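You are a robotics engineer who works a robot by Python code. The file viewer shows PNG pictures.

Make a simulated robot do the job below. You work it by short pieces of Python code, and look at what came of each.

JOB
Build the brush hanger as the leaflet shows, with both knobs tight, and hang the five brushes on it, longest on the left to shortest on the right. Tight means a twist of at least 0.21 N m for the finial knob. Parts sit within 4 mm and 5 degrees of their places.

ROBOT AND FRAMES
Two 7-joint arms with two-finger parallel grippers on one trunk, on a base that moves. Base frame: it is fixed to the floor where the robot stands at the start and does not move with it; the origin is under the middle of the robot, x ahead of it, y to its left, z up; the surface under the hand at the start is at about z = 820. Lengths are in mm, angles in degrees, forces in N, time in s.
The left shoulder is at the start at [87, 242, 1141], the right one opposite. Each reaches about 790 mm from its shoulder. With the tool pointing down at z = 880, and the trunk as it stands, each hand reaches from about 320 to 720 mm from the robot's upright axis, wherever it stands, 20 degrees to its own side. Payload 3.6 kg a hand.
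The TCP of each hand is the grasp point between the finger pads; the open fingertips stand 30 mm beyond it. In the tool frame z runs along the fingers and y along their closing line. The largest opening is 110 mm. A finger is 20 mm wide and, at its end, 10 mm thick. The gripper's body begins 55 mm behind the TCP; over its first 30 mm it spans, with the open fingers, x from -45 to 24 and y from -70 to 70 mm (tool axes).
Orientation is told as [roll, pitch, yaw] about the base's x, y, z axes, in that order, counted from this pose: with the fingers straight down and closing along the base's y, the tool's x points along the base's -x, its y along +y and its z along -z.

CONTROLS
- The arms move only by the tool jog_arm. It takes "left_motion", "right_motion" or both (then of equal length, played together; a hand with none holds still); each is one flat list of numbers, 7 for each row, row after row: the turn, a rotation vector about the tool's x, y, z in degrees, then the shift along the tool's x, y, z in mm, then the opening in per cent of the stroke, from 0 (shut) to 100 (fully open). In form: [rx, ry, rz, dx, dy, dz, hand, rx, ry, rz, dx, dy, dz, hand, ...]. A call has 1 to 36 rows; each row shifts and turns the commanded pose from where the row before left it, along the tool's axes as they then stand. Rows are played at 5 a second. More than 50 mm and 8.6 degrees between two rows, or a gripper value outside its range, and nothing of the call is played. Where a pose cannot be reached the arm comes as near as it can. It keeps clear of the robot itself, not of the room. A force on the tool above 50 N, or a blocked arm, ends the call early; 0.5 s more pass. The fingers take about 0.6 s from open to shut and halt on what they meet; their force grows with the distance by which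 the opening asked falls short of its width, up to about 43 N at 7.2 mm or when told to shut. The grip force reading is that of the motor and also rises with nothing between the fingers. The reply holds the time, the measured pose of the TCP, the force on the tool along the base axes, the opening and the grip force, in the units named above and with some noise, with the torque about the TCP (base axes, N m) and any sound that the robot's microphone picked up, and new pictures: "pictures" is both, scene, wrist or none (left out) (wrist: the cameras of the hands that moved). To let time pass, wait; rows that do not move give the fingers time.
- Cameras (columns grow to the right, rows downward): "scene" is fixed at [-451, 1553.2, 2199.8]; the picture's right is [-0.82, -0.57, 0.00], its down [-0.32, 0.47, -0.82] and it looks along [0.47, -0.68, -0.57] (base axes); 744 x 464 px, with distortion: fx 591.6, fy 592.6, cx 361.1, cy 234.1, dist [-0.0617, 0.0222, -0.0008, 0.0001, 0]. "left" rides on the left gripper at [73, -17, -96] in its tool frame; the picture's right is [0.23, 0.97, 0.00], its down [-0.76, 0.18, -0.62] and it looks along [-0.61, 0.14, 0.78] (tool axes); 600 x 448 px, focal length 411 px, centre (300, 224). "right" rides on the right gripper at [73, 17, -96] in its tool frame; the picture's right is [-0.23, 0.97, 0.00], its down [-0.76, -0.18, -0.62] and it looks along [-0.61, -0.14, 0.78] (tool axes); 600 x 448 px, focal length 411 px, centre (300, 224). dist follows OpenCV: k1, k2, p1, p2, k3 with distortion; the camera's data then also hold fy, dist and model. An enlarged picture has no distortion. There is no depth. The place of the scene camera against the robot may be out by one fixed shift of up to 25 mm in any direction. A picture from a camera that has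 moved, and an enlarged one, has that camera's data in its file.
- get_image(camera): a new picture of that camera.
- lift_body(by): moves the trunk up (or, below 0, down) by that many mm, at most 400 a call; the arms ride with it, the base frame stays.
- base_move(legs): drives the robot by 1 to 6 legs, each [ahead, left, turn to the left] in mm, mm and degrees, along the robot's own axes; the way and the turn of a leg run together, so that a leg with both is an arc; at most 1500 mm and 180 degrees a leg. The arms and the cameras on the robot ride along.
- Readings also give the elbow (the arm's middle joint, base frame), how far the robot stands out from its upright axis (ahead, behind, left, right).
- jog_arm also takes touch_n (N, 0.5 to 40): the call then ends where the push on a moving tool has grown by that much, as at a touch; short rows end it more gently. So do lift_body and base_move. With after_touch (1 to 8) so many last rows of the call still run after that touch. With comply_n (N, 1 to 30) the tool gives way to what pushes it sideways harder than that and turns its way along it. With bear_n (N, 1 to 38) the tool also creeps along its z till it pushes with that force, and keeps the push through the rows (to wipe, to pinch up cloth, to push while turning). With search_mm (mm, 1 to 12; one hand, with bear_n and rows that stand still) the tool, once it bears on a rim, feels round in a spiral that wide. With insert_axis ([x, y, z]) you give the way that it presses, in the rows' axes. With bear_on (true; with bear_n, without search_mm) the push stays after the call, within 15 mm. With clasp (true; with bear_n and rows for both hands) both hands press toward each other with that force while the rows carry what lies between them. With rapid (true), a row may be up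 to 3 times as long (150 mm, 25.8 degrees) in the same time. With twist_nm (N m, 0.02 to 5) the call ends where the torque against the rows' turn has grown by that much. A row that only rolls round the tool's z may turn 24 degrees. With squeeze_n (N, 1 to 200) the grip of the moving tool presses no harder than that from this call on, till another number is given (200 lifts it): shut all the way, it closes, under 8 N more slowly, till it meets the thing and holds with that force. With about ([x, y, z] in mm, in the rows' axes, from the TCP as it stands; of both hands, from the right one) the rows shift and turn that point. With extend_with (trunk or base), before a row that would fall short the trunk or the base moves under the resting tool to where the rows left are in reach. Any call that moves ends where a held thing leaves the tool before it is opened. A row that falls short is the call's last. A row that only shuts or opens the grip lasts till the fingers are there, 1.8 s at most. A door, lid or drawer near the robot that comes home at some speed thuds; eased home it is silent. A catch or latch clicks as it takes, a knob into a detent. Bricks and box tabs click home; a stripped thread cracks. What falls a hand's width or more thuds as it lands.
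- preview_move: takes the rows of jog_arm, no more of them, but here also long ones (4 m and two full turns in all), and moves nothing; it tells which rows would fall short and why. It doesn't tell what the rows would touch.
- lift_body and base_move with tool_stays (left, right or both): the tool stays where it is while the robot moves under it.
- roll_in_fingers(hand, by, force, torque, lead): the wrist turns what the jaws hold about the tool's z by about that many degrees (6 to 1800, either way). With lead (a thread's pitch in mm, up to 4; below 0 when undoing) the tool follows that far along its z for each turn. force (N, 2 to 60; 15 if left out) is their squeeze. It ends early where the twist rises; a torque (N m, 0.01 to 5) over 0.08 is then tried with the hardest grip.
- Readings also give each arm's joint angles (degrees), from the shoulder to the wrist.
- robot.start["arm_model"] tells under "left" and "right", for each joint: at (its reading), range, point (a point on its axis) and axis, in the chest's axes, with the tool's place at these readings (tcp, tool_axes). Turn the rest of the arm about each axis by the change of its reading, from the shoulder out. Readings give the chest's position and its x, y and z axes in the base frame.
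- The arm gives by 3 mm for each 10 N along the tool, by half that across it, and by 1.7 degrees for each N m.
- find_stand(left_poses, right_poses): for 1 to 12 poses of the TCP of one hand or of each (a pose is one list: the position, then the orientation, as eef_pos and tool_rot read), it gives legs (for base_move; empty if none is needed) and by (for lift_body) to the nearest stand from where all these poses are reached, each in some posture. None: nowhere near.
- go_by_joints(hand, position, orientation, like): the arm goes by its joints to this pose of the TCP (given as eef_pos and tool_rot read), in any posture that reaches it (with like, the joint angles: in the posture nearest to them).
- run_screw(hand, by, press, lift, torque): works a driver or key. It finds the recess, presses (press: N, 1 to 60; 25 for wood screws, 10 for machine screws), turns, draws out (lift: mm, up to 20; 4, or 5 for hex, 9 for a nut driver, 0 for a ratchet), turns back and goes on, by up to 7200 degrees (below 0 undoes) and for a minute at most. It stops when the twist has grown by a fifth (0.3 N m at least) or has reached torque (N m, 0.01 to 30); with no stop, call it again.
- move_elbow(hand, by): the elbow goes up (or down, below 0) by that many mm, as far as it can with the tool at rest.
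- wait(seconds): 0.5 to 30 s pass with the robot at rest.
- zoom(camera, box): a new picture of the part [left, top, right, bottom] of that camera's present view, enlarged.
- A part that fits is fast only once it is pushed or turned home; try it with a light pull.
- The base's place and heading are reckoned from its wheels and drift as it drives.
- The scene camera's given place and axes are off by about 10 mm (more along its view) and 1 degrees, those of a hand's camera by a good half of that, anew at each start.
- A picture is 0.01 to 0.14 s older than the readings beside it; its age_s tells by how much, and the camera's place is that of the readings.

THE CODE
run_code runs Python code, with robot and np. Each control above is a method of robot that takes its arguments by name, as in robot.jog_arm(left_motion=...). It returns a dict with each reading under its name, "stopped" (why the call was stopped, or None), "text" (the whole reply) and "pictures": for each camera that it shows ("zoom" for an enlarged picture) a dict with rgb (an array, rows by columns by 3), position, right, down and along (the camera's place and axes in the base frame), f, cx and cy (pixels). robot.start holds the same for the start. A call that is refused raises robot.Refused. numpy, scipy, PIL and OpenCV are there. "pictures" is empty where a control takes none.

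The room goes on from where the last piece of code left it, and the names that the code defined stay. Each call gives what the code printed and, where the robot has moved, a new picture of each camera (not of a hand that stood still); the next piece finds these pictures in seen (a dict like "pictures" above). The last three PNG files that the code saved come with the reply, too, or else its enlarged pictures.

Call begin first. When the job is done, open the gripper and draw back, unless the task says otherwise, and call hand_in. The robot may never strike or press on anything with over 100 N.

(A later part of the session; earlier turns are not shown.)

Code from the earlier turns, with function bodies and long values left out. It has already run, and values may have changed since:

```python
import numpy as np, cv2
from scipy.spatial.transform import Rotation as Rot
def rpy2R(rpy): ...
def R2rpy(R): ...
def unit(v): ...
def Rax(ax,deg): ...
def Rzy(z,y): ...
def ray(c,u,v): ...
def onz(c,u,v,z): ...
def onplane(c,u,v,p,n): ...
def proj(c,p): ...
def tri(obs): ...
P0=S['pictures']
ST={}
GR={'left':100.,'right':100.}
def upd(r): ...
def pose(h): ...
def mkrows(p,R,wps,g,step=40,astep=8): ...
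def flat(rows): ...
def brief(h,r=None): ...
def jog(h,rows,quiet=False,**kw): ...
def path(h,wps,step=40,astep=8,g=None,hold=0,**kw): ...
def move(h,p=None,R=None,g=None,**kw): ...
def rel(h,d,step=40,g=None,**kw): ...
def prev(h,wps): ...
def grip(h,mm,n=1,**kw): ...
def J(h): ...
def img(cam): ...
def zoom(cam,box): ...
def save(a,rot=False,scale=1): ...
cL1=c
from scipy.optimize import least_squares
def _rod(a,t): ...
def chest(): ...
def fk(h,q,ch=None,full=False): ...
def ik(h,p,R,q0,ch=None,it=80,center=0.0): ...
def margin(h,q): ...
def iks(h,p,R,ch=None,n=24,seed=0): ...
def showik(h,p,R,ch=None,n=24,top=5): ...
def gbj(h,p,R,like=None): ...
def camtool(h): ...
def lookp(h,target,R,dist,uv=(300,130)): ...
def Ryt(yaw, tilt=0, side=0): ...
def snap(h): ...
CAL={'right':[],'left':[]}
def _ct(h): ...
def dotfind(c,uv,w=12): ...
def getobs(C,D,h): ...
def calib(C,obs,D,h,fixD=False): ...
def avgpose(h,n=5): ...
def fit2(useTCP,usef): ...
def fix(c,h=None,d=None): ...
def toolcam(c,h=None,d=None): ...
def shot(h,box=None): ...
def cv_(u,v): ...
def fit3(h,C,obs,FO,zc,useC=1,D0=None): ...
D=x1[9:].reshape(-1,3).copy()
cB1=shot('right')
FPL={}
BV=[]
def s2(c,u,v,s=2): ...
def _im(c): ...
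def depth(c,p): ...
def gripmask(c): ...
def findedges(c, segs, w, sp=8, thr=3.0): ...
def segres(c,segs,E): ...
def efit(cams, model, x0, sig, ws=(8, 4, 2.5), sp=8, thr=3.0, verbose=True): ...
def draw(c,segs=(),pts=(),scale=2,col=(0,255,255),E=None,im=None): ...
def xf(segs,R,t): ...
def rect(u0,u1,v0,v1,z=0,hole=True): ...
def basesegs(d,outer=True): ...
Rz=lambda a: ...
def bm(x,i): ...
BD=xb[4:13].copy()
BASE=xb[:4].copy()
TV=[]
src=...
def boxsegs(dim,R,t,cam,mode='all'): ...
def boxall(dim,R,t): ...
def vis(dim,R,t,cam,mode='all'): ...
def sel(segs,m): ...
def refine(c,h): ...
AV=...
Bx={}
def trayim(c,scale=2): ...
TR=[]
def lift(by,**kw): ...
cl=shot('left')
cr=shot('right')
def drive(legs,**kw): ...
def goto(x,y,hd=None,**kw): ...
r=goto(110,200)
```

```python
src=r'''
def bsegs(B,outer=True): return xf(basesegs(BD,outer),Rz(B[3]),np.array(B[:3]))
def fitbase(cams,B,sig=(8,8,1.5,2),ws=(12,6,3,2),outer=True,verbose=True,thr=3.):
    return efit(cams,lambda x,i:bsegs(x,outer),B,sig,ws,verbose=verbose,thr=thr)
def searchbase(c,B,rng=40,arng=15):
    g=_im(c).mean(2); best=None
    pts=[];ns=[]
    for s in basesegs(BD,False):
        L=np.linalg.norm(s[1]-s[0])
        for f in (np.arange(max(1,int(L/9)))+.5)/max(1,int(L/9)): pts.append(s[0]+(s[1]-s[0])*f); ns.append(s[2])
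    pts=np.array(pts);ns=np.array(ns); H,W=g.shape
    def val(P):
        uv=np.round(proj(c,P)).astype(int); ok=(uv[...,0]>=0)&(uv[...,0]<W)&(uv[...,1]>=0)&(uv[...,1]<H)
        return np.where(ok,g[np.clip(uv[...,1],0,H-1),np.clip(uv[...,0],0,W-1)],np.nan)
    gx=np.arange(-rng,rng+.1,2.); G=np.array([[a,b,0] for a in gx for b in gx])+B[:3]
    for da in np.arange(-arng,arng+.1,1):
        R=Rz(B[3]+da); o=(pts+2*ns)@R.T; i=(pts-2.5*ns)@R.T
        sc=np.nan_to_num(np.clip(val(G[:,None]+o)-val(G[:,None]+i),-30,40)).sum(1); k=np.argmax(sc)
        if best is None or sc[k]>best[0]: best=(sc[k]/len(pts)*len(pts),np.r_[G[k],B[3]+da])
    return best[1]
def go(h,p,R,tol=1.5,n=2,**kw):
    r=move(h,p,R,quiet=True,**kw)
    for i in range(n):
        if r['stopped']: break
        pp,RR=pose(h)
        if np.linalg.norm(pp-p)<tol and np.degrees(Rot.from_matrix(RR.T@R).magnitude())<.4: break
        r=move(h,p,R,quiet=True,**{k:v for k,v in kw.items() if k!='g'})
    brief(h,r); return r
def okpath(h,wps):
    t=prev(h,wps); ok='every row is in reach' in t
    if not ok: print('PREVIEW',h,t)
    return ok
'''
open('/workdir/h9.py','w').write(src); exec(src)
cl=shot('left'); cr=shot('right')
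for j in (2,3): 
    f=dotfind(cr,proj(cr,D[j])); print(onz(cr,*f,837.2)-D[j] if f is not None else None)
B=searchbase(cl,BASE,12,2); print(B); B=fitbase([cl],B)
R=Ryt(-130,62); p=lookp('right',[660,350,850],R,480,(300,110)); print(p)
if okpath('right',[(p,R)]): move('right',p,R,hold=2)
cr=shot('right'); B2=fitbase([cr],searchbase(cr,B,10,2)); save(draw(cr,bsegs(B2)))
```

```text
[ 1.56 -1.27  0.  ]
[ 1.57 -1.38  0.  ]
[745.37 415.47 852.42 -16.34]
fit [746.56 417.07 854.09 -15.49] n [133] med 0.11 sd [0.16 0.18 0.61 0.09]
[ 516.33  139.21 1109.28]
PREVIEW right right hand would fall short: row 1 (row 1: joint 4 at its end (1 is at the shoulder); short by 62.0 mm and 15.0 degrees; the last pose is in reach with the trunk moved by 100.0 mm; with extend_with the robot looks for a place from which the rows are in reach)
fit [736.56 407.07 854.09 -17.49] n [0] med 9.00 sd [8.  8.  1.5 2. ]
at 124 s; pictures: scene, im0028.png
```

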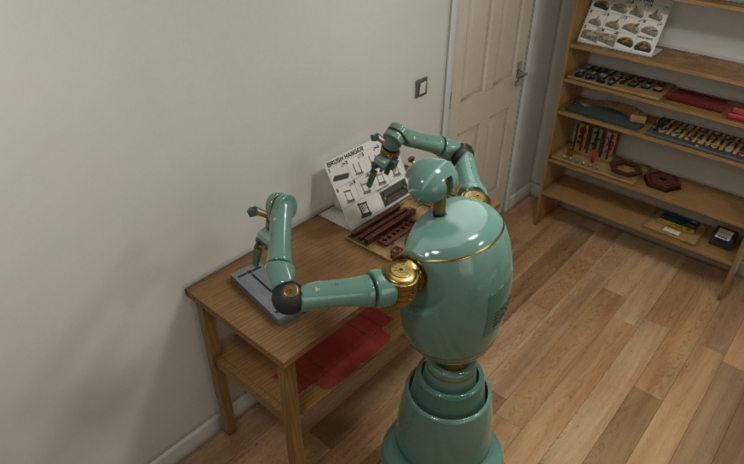

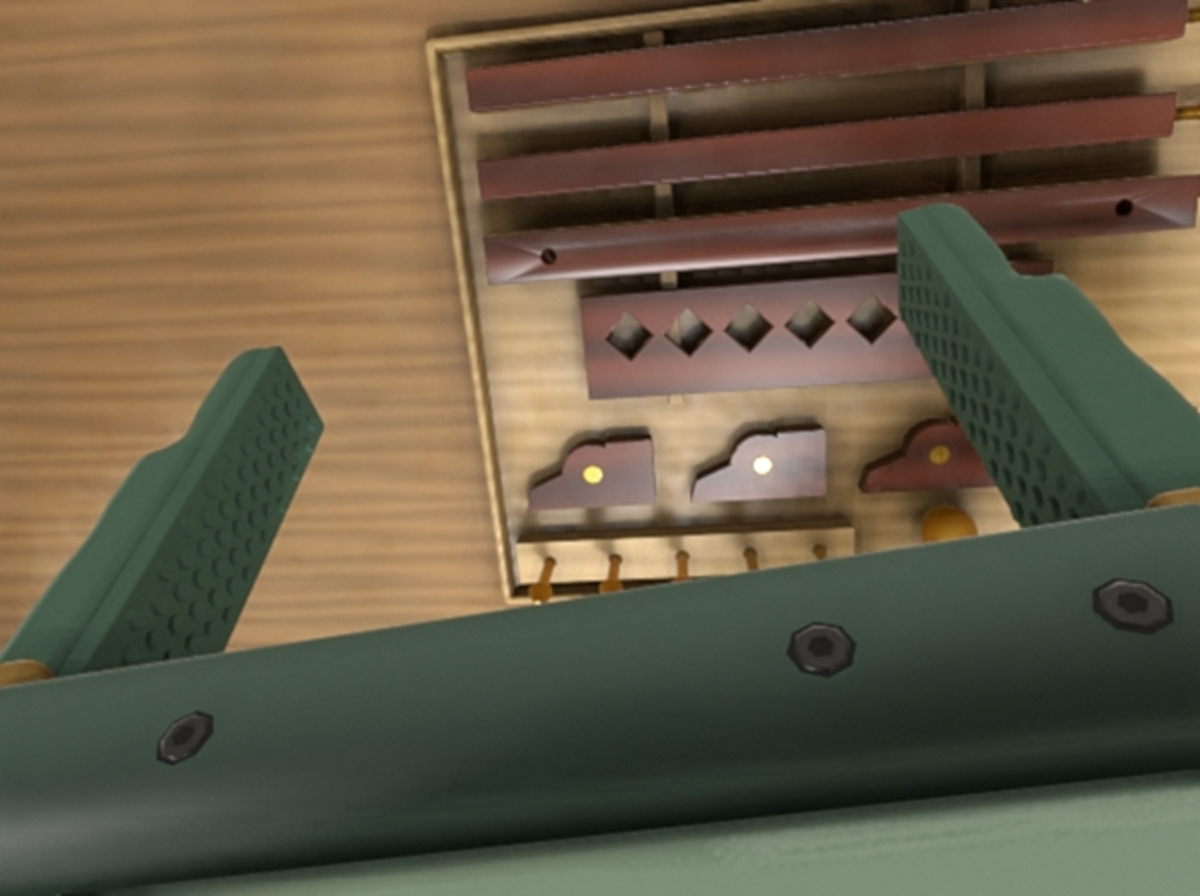

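```python
R=Ryt(-105,60); p=lookp('right',[660,350,850],R,480,(300,110)); print(p)
if okpath('right',[(p,R)]): move('right',p,R,hold=2)
cr=shot('right'); B2=fitbase([cr],searchbase(cr,B,10,2)); save(draw(cr,bsegs(B2)))
def bp(B,u,v,z): return np.r_[B[:2],0]+Rz(B[3])@np.array([u,v,0])+[0,0,z]
pp=bp(B,30,61.5+10+10,930); Rp=Ryt(B[3]-90,0); print(pp)
print(prev('left',[(pp,Rp),(pp-[0,0,70],Rp)]))
```

```text
[ 621.26  107.13 1117.98]
R t=127 p=[ 622.7  104.8 1119. ] rot=[  -0.1   60.3 -105.4] F=[-0.5 -0.1  0.3] M=[-0.03  0.02  0.  ] op=110.0 gf=0.1 
   > right joints allow a turn about the tool's z of: [210.0, -130.0]
fit [747.65 413.67 853.2  -15.44] n [155] med 0.27 sd [0.22 0.39 0.41 0.08]
[797.24 487.6  930.  ]
left hand would fall short: row 2 (row 2: the arm is stretched; short by 24.0 mm and 0.0 degrees; the last pose is in reach with the trunk moved by -100.0 mm; with extend_with the robot looks for a place from which the rows are in reach)
at 127 s; pictures: scene, right, im0029.png
```

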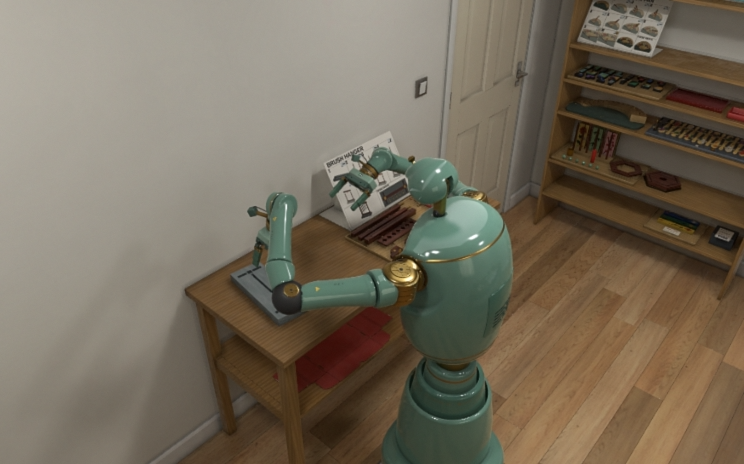

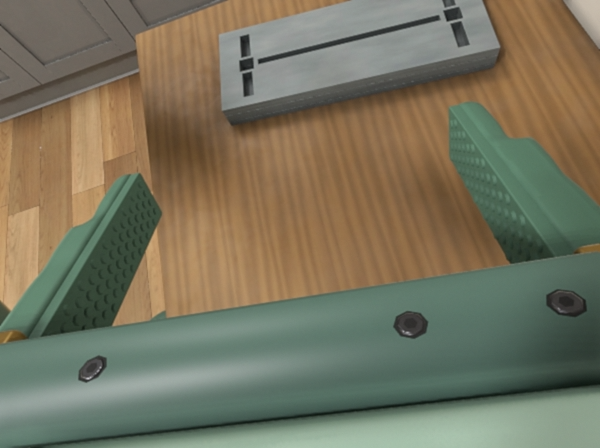

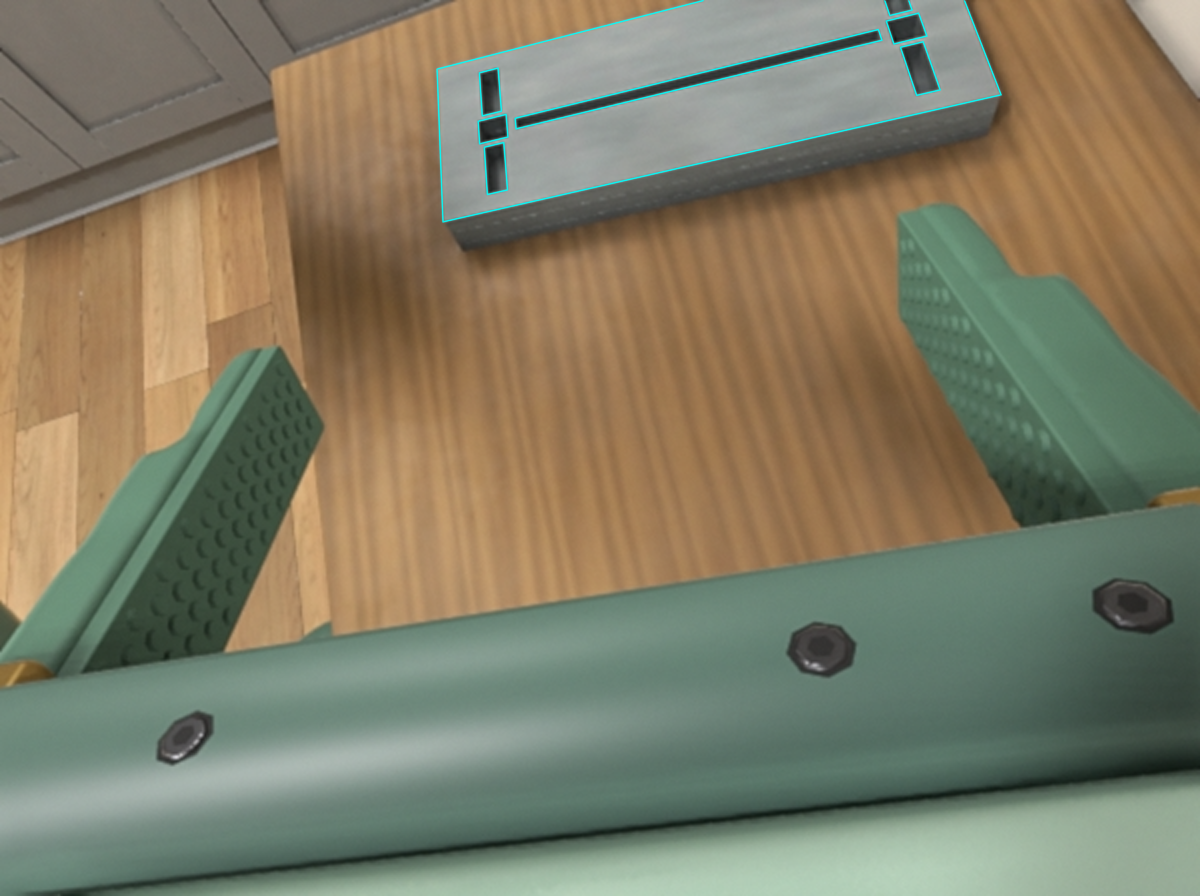

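```python
for z in(818,820,822): print(z,onz(*s2(cr,464,250),z),onz(*s2(cr,443,221),852.4))
lift(-110)
move('right',[620,70,1090],Ryt(-105,58),quiet=True)
pp=bp(B,30,61.5+10+12,930); Rp=Ryt(B[3]-90,0)
if okpath('left',[(pp,Rp),(pp-[0,0,70],Rp)]): go('left',pp,Rp)
cl=shot('left'); B=fitbase([cl],B); save(draw(cl,bsegs(B),pts=[pp-[0,0,78]]))
```

```text
818 [579.43 400.24 818.  ] [578.17 397.59 852.4 ]
820 [579.66 398.55 820.  ] [578.17 397.59 852.4 ]
822 [579.9  396.86 822.  ] [578.17 397.59 852.4 ]
lift -110 None [ 225.4  198.2 1036.8] bow 18.2 [-149.0, 614.0] [ 631.3  497.1 1010.9] [ 619.5  105.4 1010.8] [578.0, 313.0, 578.0, 545.0]
L t=133 p=[797.8 488.1 930.2] rot=[   0.2    0.  -105.5] F=[-1.3 -0.3 -0.5] M=[0.   0.   0.01] op=109.8 gf=0.1 
   > left joints allow a turn about the tool's z of: [150.0, -230.0]
fit [747.61 416.89 852.11 -15.37] n [171] med 0.14 sd [0.16 0.21 0.25 0.04]
at 133 s; pictures: scene, right, left, im0030.png
```

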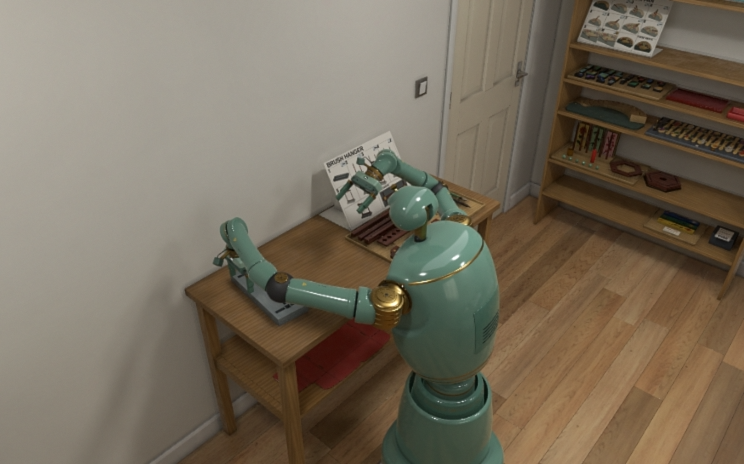

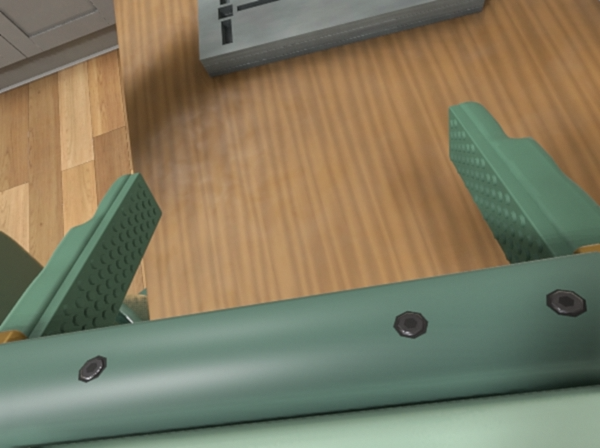

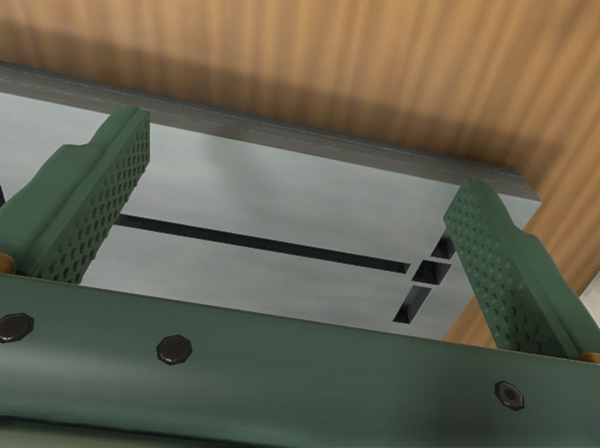

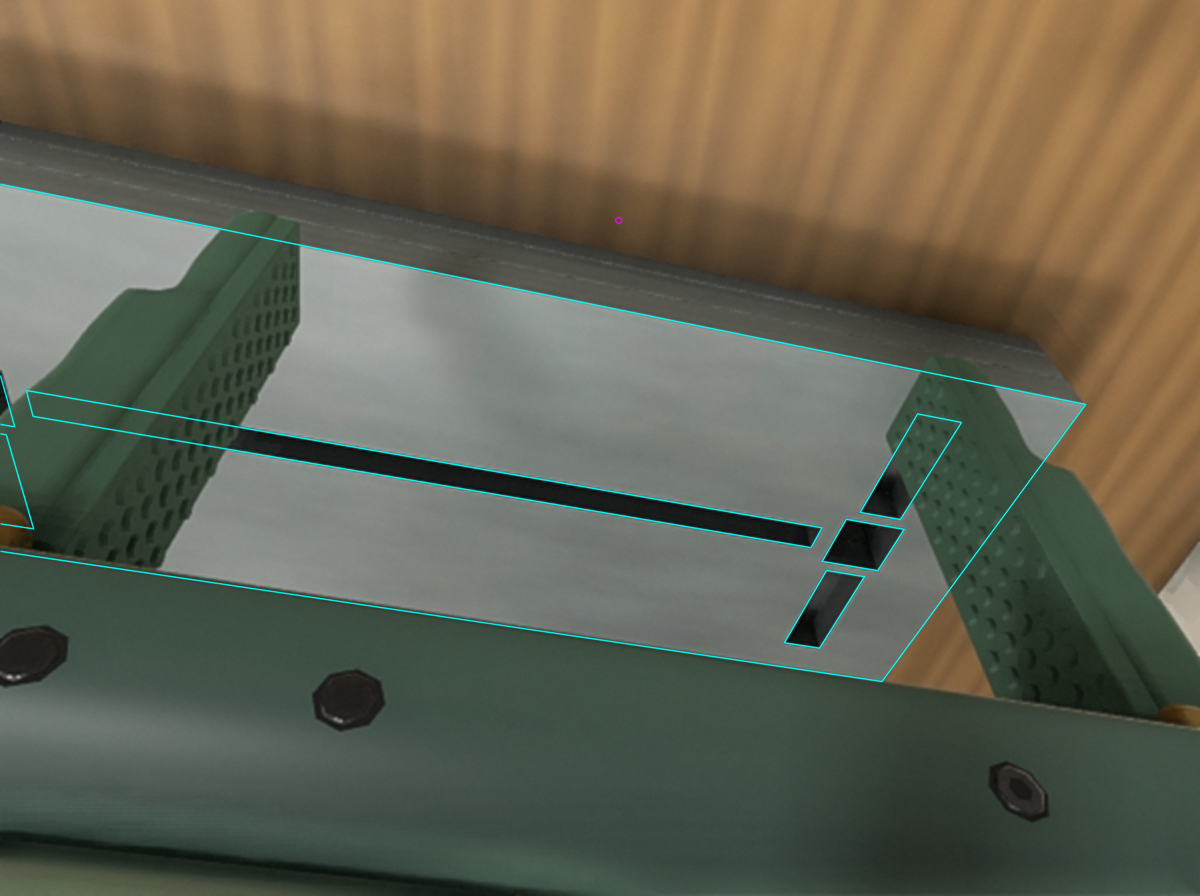

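```python
pp=bp(B,45,61.5+10+10,863)
move('left',pp,Rp,step=15,touch_n=8)
v=Rz(B[3])@[0,1,0]
r=rel('left',-v*12,step=3,touch_n=25)
if not r['stopped']: r=rel('left',-v*10,step=2,touch_n=30)
cl=shot('left'); B1=fitbase([cl],searchbase(cl,B,16,6))
```

```text
L t=136 p=[811.2 485.2 863.3] rot=[  -0.2    0.  -105.6] F=[-0.3  0.9 -0.2] M=[-0.01 -0.02  0.  ] op=109.8 gf=0.0 
   > left joints allow a turn about the tool's z of: [130.0, -240.0]
L t=138 p=[807.5 474.2 862.8] rot=[  -0.2    0.1 -105.5] F=[ 2.7  4.2 -1.4] M=[0.04 0.01 0.05] op=109.7 gf=0.2 
   > left joints allow a turn about the tool's z of: [140.0, -240.0]
L t=139 p=[805.1 469.  862.6] rot=[  -0.4    0.7 -105.8] F=[ 5.8 12.4  1.5] M=[ 0.18  0.23 -0.27] op=109.7 gf=0.0 
   > left joints allow a turn about the tool's z of: [140.0, -230.0]
fit [747.59 420.94 851.61 -15.8 ] n [30] med 0.18 sd [0.58 0.67 0.72 0.09]
at 139 s; pictures: scene, left
```

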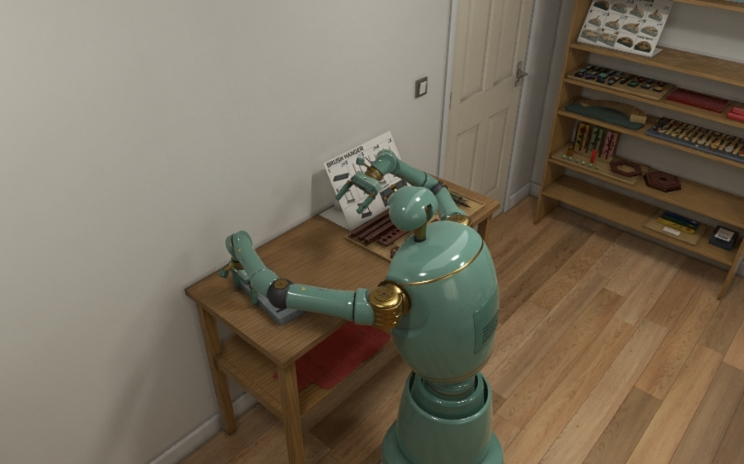

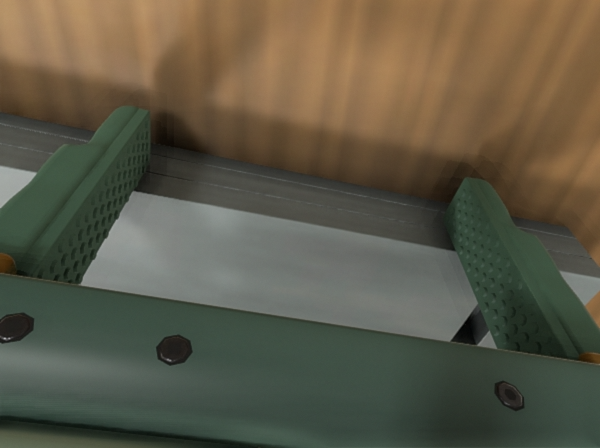

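```python
def arc(h,cen,deg,n,**kw):
    p,R=pose(h); cen=np.r_[cen[:2],p[2]]
    wps=[(cen+Rz(deg*k/n)@(p-cen),Rz(deg*k/n)@R) for k in range(1,n+1)]
    return path(h,wps,**kw)
cen=bp(B,-165,0,0)
r=arc('left',cen,-25,20,touch_n=25)
Bp=np.r_[(cen+Rz(-25)@(np.r_[B[:2],0]-cen))[:2],852.4,B[3]-25]
cr=shot('right'); B1=fitbase([cr],searchbase(cr,Bp,40,15)); print(Bp); save(draw(cr,bsegs(B1)))
```

```text
L t=143 p=[789.8 374.8 865.5] rot=[   0.1    0.5 -129.3] F=[4.  7.1 2. ] M=[ 0.02 -0.16  0.52] op=109.7 gf=0.0 
   > left joints allow a turn about the tool's z of: [140.0, -250.0]
fit [710.7  342.38 853.09 -38.19] n [164] med 0.19 sd [0.16 0.28 0.33 0.07]
[714.21 353.76 852.4  -40.37]
at 143 s; pictures: scene, left, im0031.png
```

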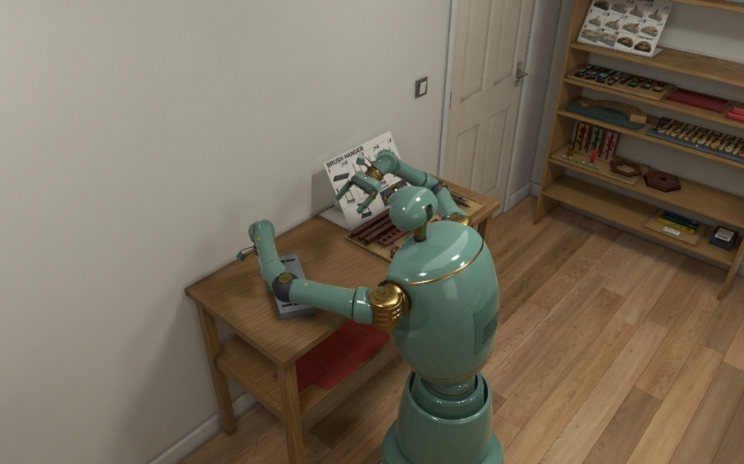

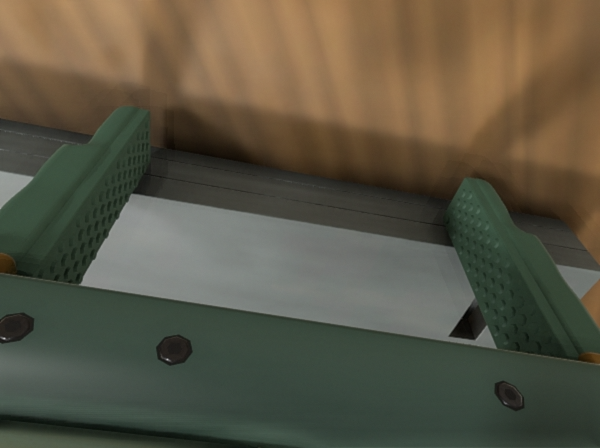

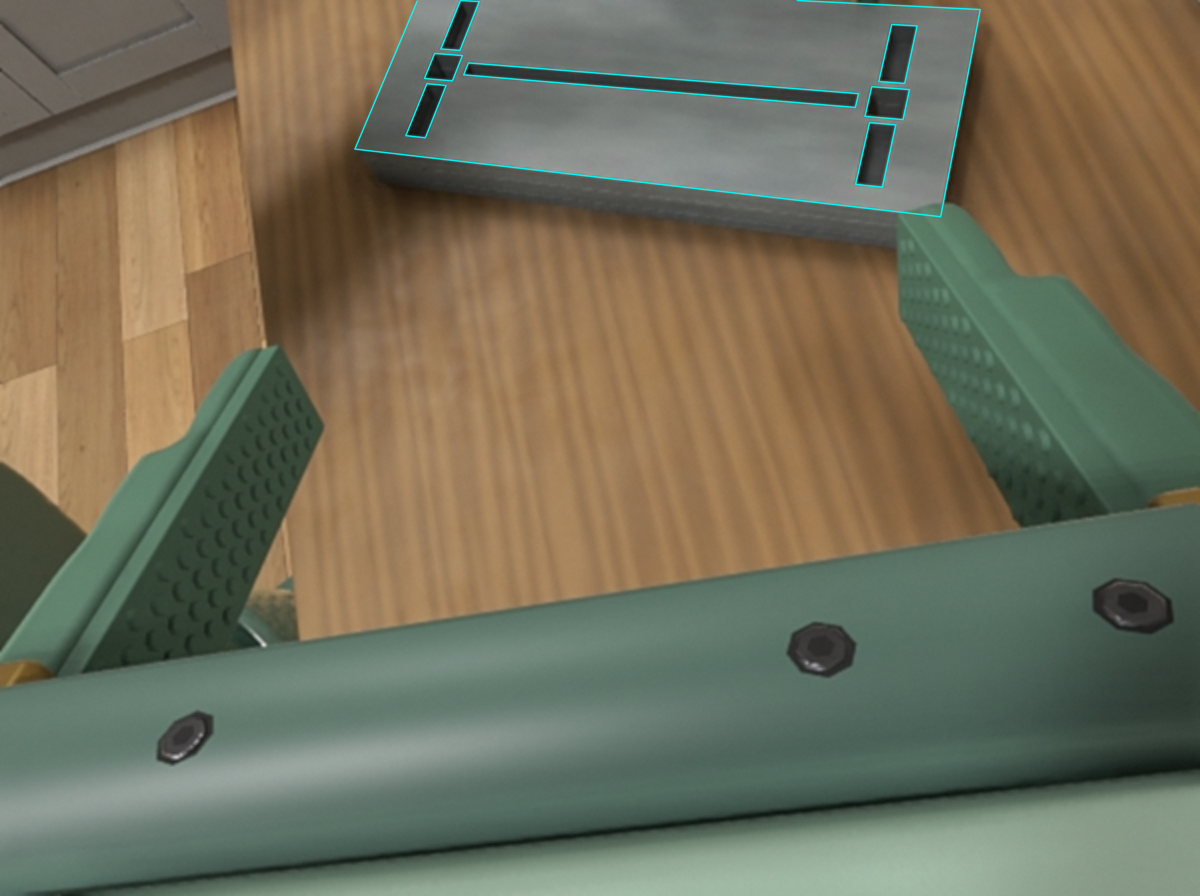

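```python
move('right',[570,20,1090],Ryt(-105,60),quiet=True)
B=B1.copy()
v=Rz(B[3])@[0,1,0]; u=Rz(B[3])@[1,0,0]
p,R=pose('left'); path('left',[(p+v*6,R),(p+v*6+u*25,R),(p+u*25,R)],step=10,quiet=True)
cen=bp(B,-150,0,0)
r=arc('left',cen,-32,24,touch_n=25)
Bp=np.r_[(cen+Rz(-31)@(np.r_[B[:2],0]-cen))[:2],852.4,B[3]-31]
cr=shot('right'); B1=fitbase([cr],searchbase(cr,Bp,30,10)); print(Bp); save(draw(cr,bsegs(B1)))
```

```text
L t=151 p=[734.8 254.  865.4] rot=[   0.7    0.6 -161.2] F=[8.3 2.9 3.1] M=[-0.2  -0.1   0.52] op=110.1 gf=0.1 
   > left joints allow a turn about the tool's z of: [130.0, -270.0]
fit [640.03 284.3  852.98 -67.51] n [165] med 0.22 sd [0.15 0.3  0.41 0.06]
[646.1  294.9  852.4  -69.19]
at 151 s; pictures: scene, right, left, im0032.png
```

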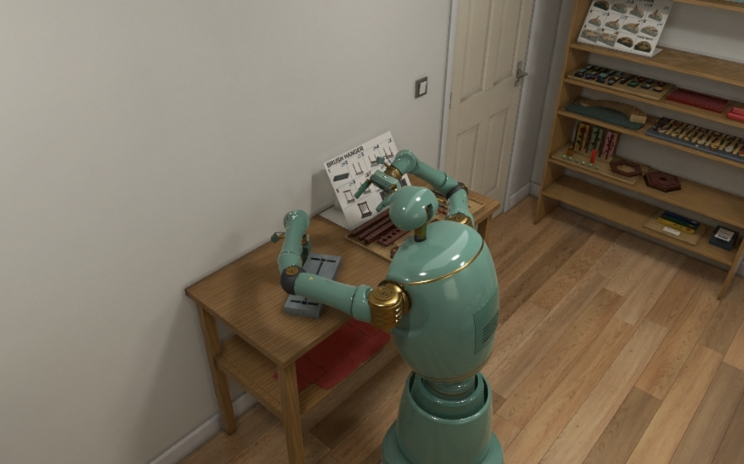

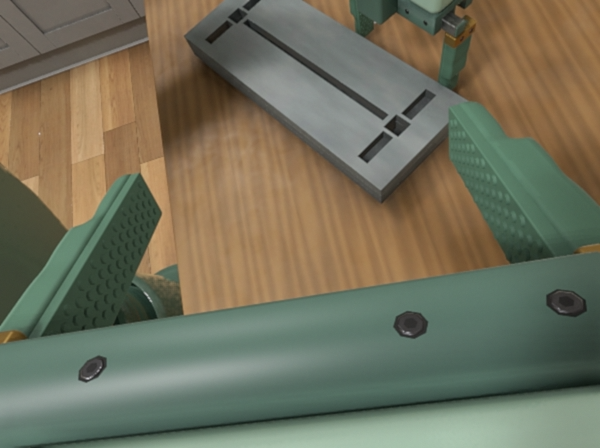

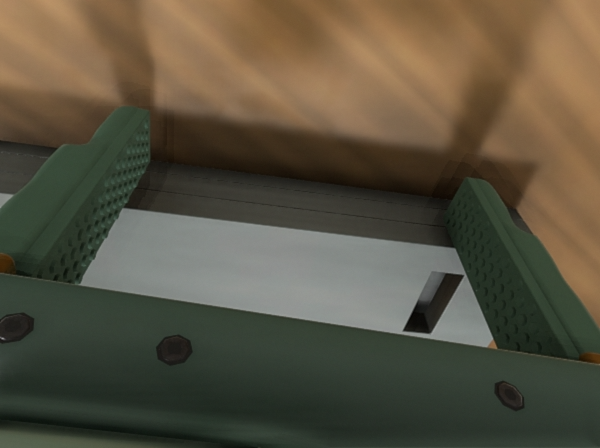

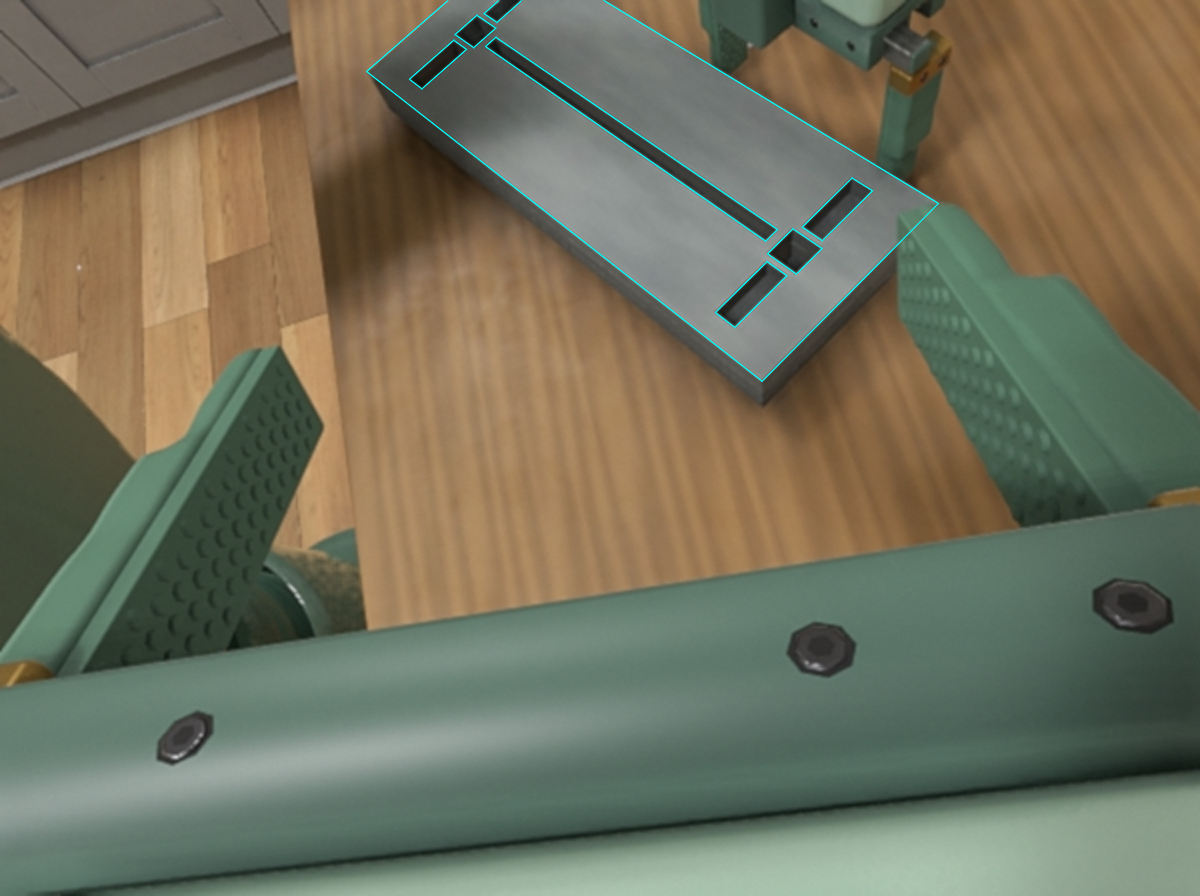

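```python
B=B1.copy()
cen=bp(B,-125,0,0)
r=arc('left',cen,-29,22,touch_n=25)
p,R=pose('left'); path('left',[(p+R[:,0]*12,R),(p+R[:,0]*12+[0,0,110],R)],step=20)
Bp=np.r_[(cen+Rz(-27)@(np.r_[B[:2],0]-cen))[:2],852.4,B[3]-27]
cr=shot('right'); B1=fitbase([cr],searchbase(cr,Bp,30,10)); print(Bp); save(draw(cr,bsegs(B1)))
cl=shot('left'); B2=fitbase([cl],searchbase(cl,B1,10,2)); save(draw(cl,bsegs(B2)))
```

```text
L t=156 p=[646.6 204.  864.1] rot=[  0.6   0.5 169.6] F=[ 9.7 -3.6  1.2] M=[-0.13 -0.09  0.62] op=110.1 gf=0.1 
   > left joints allow a turn about the tool's z of: [120.0, -290.0]
L t=158 p=[652.5 202.9 975.3] rot=[  0.3   0.2 168.4] F=[-0.4  0.  -0.3] M=[0.02 0.02 0.  ] op=110.1 gf=0.1 
   > left joints allow a turn about the tool's z of: [130.0, -280.0]
fit [567.69 271.51 852.76 -91.37] n [183] med 0.29 sd [0.1  0.27 0.39 0.06]
[582.39 275.18 852.4  -94.51]
fit [566.58 272.86 852.09 -91.49] n [208] med 0.15 sd [0.16 0.12 0.24 0.04]
at 158 s; pictures: scene, left, im0033.png, im0034.png
```

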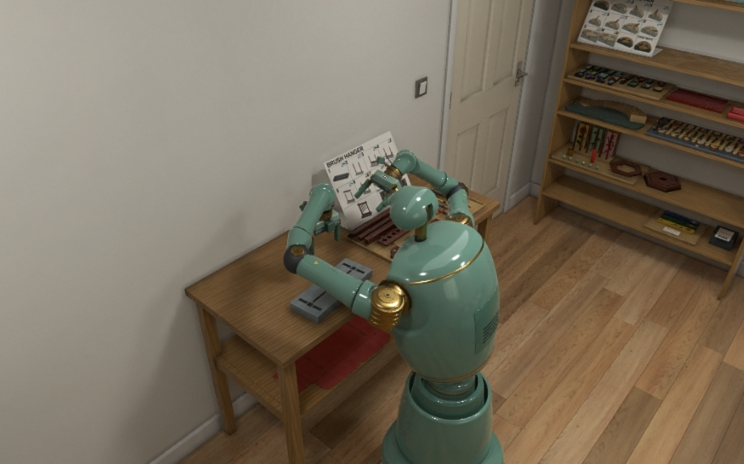

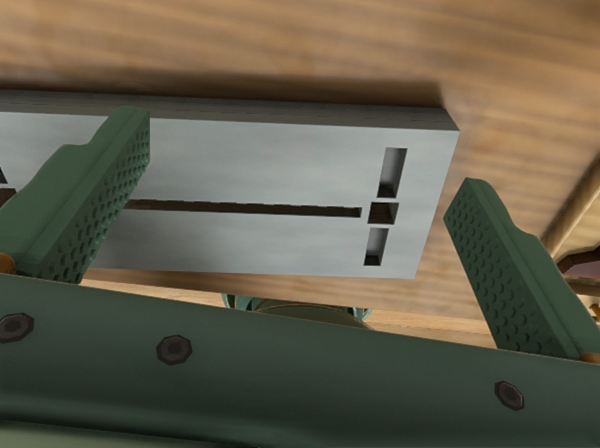

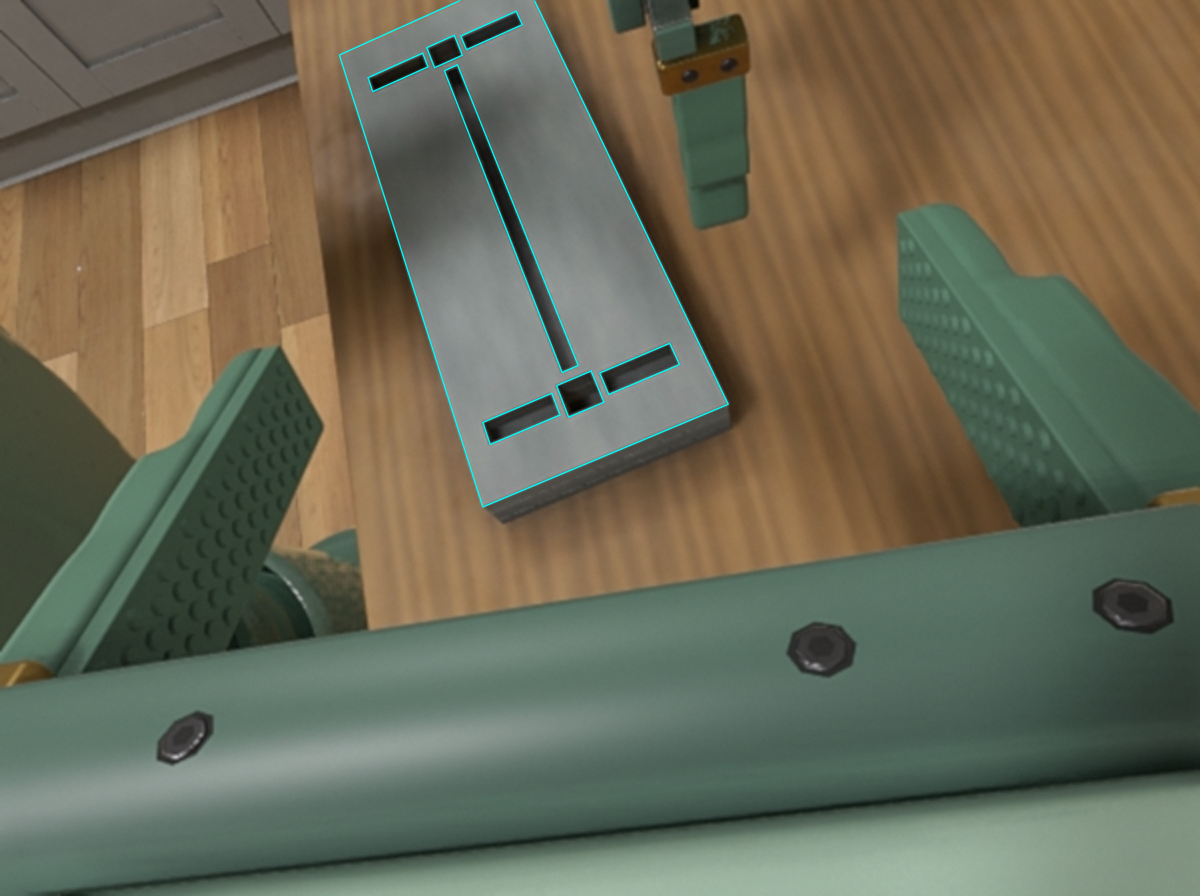

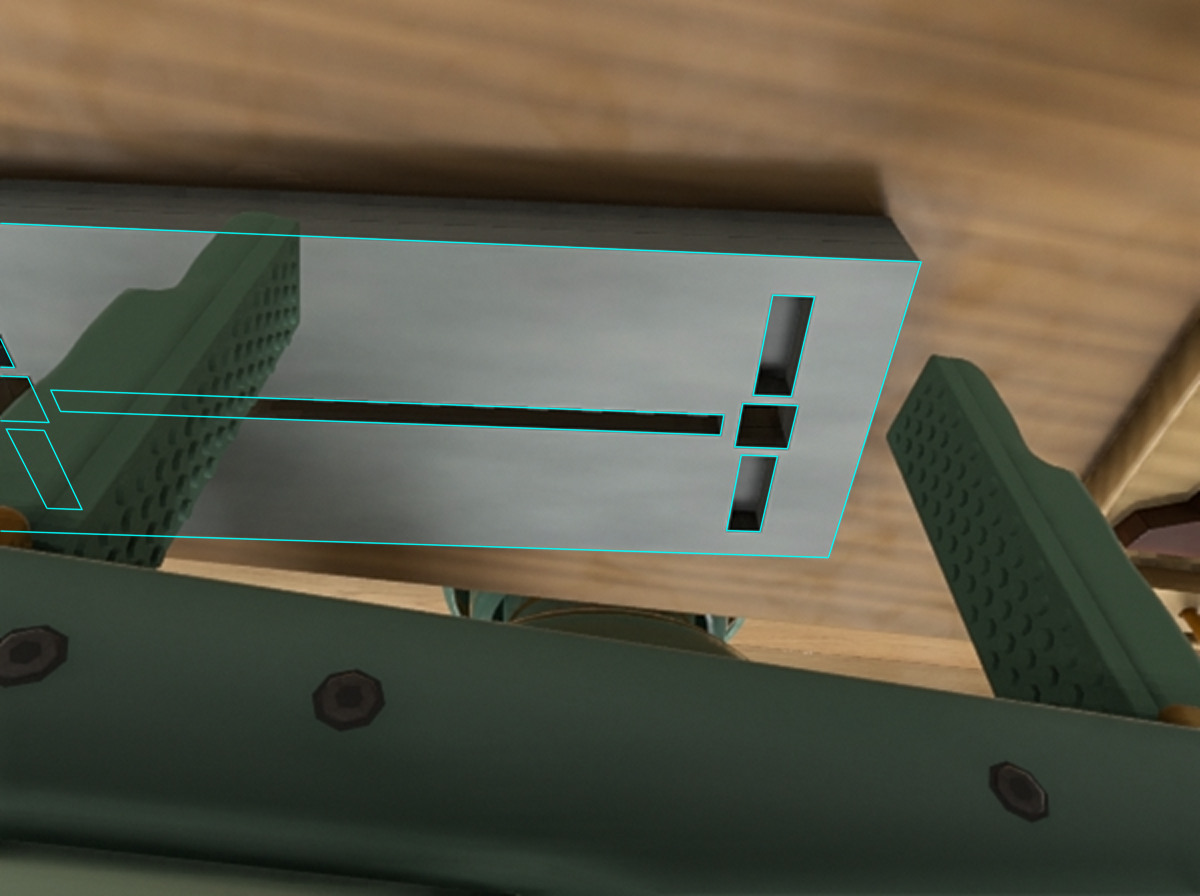

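```python
B=np.array([567.,272.4,852.3,88.55])
tc=toolcam(FPL[30][0],'left')
for uv in [(351,923),(300,912),(275,925),(258,970),(248,1017),(212,1018),(196,1060),(184,1125),(160,1185),(126,1283)]:
    print(uv,onplane(tc,*cv_(*uv),[9.7,0,0],[1,0,0]))
cL=fix(cL1,'right')
cL0=fix(P0['right'],'right')
print('leaf bottom',onz(cL,470,46,822),onz(cL,103,71,822))
cs=P0['scene']
# top corners of the leaflet from two right-camera views are not both at hand; use scene + right
print(tri([(cL,478,270),(cs,322,163)]))
cr=shot('right')
print(J('left'),J('right'))
```

```text
(351, 923) [  9.7  -15.92  29.68]
(300, 912) [  9.7  -22.87  29.75]
(275, 925) [  9.7  -25.62  24.76]
(258, 970) [  9.7  -26.19  12.76]
(248, 1017) [  9.7  -25.87   2.22]
(212, 1018) [  9.7  -29.65   0.62]
(196, 1060) [  9.7  -29.9   -7.72]
(184, 1125) [  9.7  -29.07 -18.56]
(160, 1185) [  9.7  -29.5  -27.46]
(126, 1283) [  9.7 -29.7 -39.5]
leaf bottom [743.57 -78.75 822.  ] [ 686.94 -499.19  822.  ]
(array([ 878.12, -103.09, 1072.35]), array([16.05, 16.05]))
[ 118.9    9.7  -79.6   81.9  145.6 -129.4  -70.8] [ 87.8  65.  -32.1 123.4 -83.   81.4 -36.7]
at 158 s; pictures: none, as the robot has not moved
```

```python
src=r'''
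def rp(x,y,z):
    X,Y,H=ST['robot x, y, heading']; return np.array([X,Y,0])+Rz(H)@np.array([x,y,z],float)
def showJ(h): print('   J',h,J(h),'elbow',ST[h+'_elbow'])
'''
exec(src)
move('left',rp(420,300,1020),Ryt(-180,20),quiet=True)
move('right',rp(430,-230,1070),Ryt(-150,30),quiet=True)
lift(110)
goto(10,10)
TY=82.62; tv=Rz(TY)@[1,0,0]; tu=Rz(TY-90)@[1,0,0]
PL=299.
x=Bx['post1'].copy(); x[2]=842; foot=x[:3]+tv*PL/2
Rg=Ryt(TY,-25); tip=foot-tv*105+[0,0,-7]; pg=tip-Rg[:,2]*30; print(pg)
wps=[(rp(480,-200,1080),Ryt(-215,5)),(pg+[0,0,90],Rg)]
if okpath('right',wps+[(pg,Rg)]): path('right',wps); showJ('right')
cr=shot('right'); save(trayim(cr))
```

```text
lift 110 None [ 179.6  196.9 1144.4] bow 10.8 [-259.0, 504.0] [ 535.9  499.6 1128.7] [ 544.5  -26.  1179.3] [484.0, 313.0, 592.0, 572.0]
drive [7.9, 14.4, -0.4] None t 166.7
[ 646.17 -148.13  862.19]
R t=172 p=[ 644.  -146.8  951.3] rot=[ -0.1 -24.9  82.7] F=[0.  0.1 0.3] M=[0.01 0.   0.01] op=110.0 gf=0.0 
   > right joints allow a turn about the tool's z of: [90.0, -270.0]
   J right [  79.3   24.5  -50.7   64.6 -137.9  111.4   92.7] elbow [374.3, -337.2, 1061.1]
at 172 s; pictures: scene, right, left, im0035.png
```

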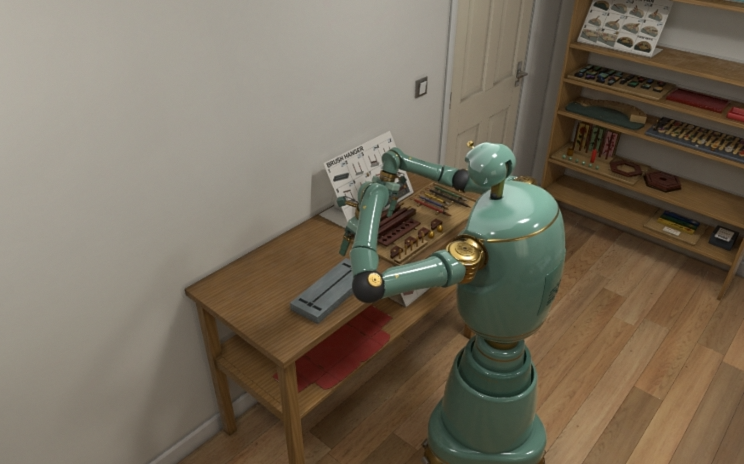

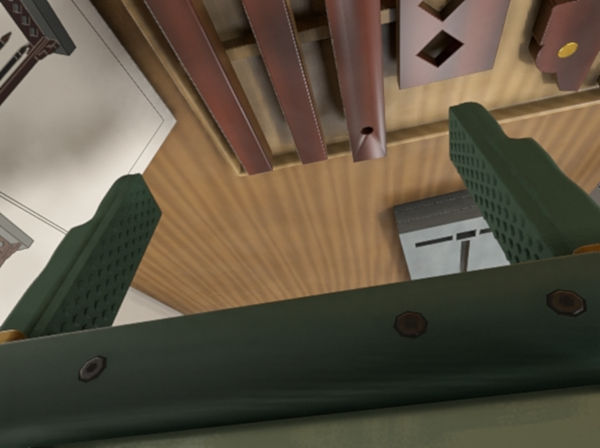

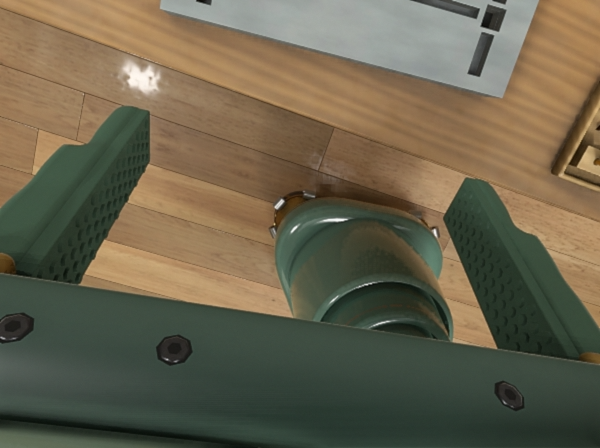

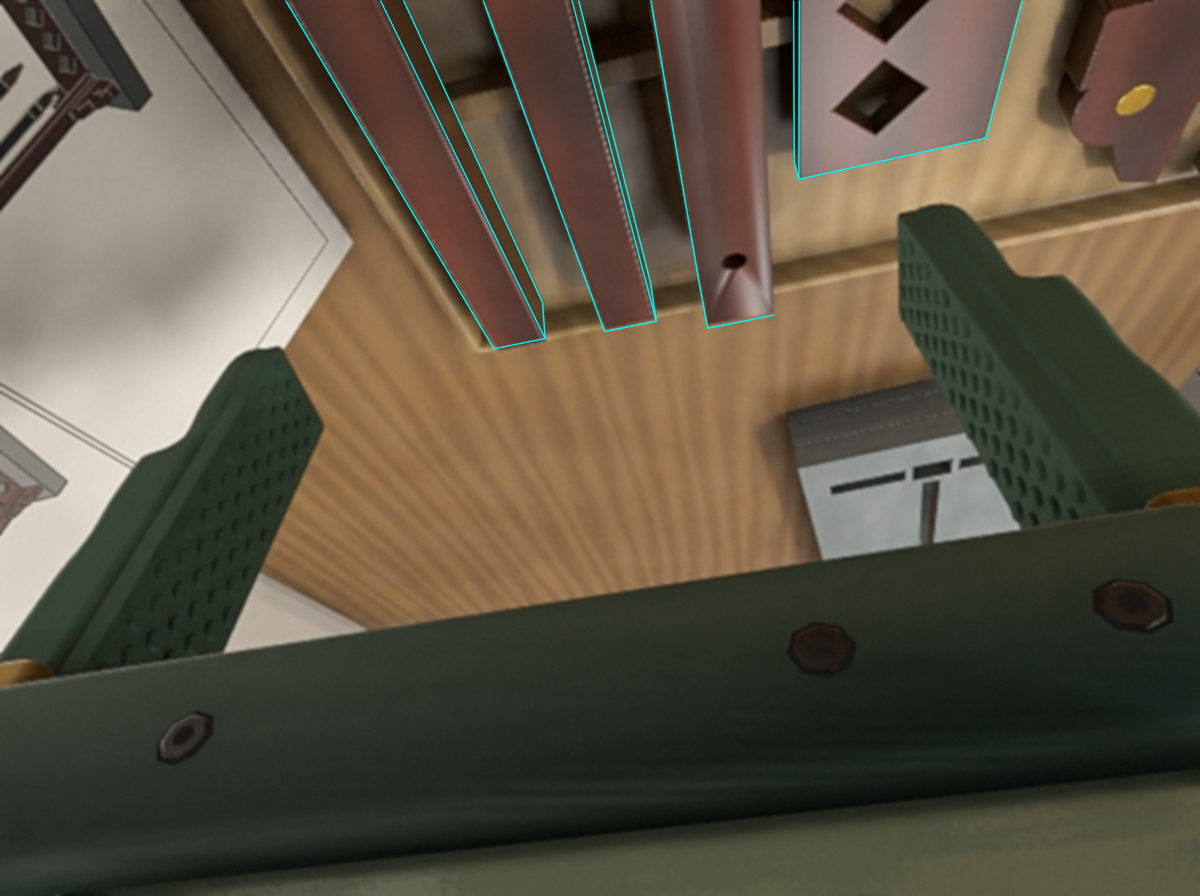

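```python
src=r'''
def cmove(h,c,wps,g=None,step=15,astep=6,hold=0,**kw):
    rows=mkrows(c['tp'],c['tR'],wps,GR[h] if g is None else g,step,astep); rows+=[[0]*6+[rows[-1][6]]]*hold
    return jog(h,rows,**kw)
def pc(mm): return mm/110*100
def fittray(c,names,sig=(4,4,1,.5),ws=(8,4,2),piv=(620,-150,0)):
    piv=np.array(piv,float)
    S0=[]
    for n in names: x=Bx[n]; S0+=boxsegs(x[4:],Rz(x[3]),x[:3],c,'sil')
    mod=lambda x,i: xf(xf(S0,np.eye(3),-piv),Rz(x[3]),piv+x[:3])
    x=efit([c],mod,np.zeros(4),sig,ws)
    return (lambda p: Rz(x[3])@(np.array(p)-piv)+piv+x[:3]),x[3],mod(x,0)
def fingersegs(op):
    S_=[]
    for s in(-1,1): S_+=boxall([20,10.5,28],np.eye(3),np.array([0,s*(op/2+5.25),16]))
    return S_
'''
exec(src); open('/workdir/h10.py','w').write(src)
Bx['post1'][[2,4,5,6]]=[842,299,17.6,17.6]; Bx['post2'][[2,4,5,6]]=[842,299,17.6,17.6]
T,dy,S_=fittray(cr,Bx.keys())
Rg=Ryt(TY+dy,-25); pgg=T(pg+tu*.7)
cmove('right',cr,[(pgg+[0,0,35],Rg)],g=pc(23.5),hold=3)
cr=shot('right'); T,dy,S_=fittray(cr,Bx.keys()); pgg=T(pg+tu*.7); print(pgg-cr['tp'],dy)
save(draw(cr,S_+xf(fingersegs(23.5),Rg,pgg)))
```

```text
fit [-0.06  0.77 -0.56 -0.04] n [61] med 0.28 sd [0.19 0.38 0.26 0.13]
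R t=173 p=[ 646.6 -148.8  897.1] rot=[  0.1 -24.9  82.6] F=[ 0.2  0.1 -0.5] M=[0.03 0.04 0.01] op=23.3 gf=0.1 
   > right joints allow a turn about the tool's z of: [90.0, -270.0]
fit [-1.76 -0.93  0.18 -0.38] n [34] med 0.22 sd [0.16 0.97 0.58 0.16]
[ -1.42  -0.22 -34.65] -0.37585859601397714
at 173 s; pictures: scene, right, im0036.png
```

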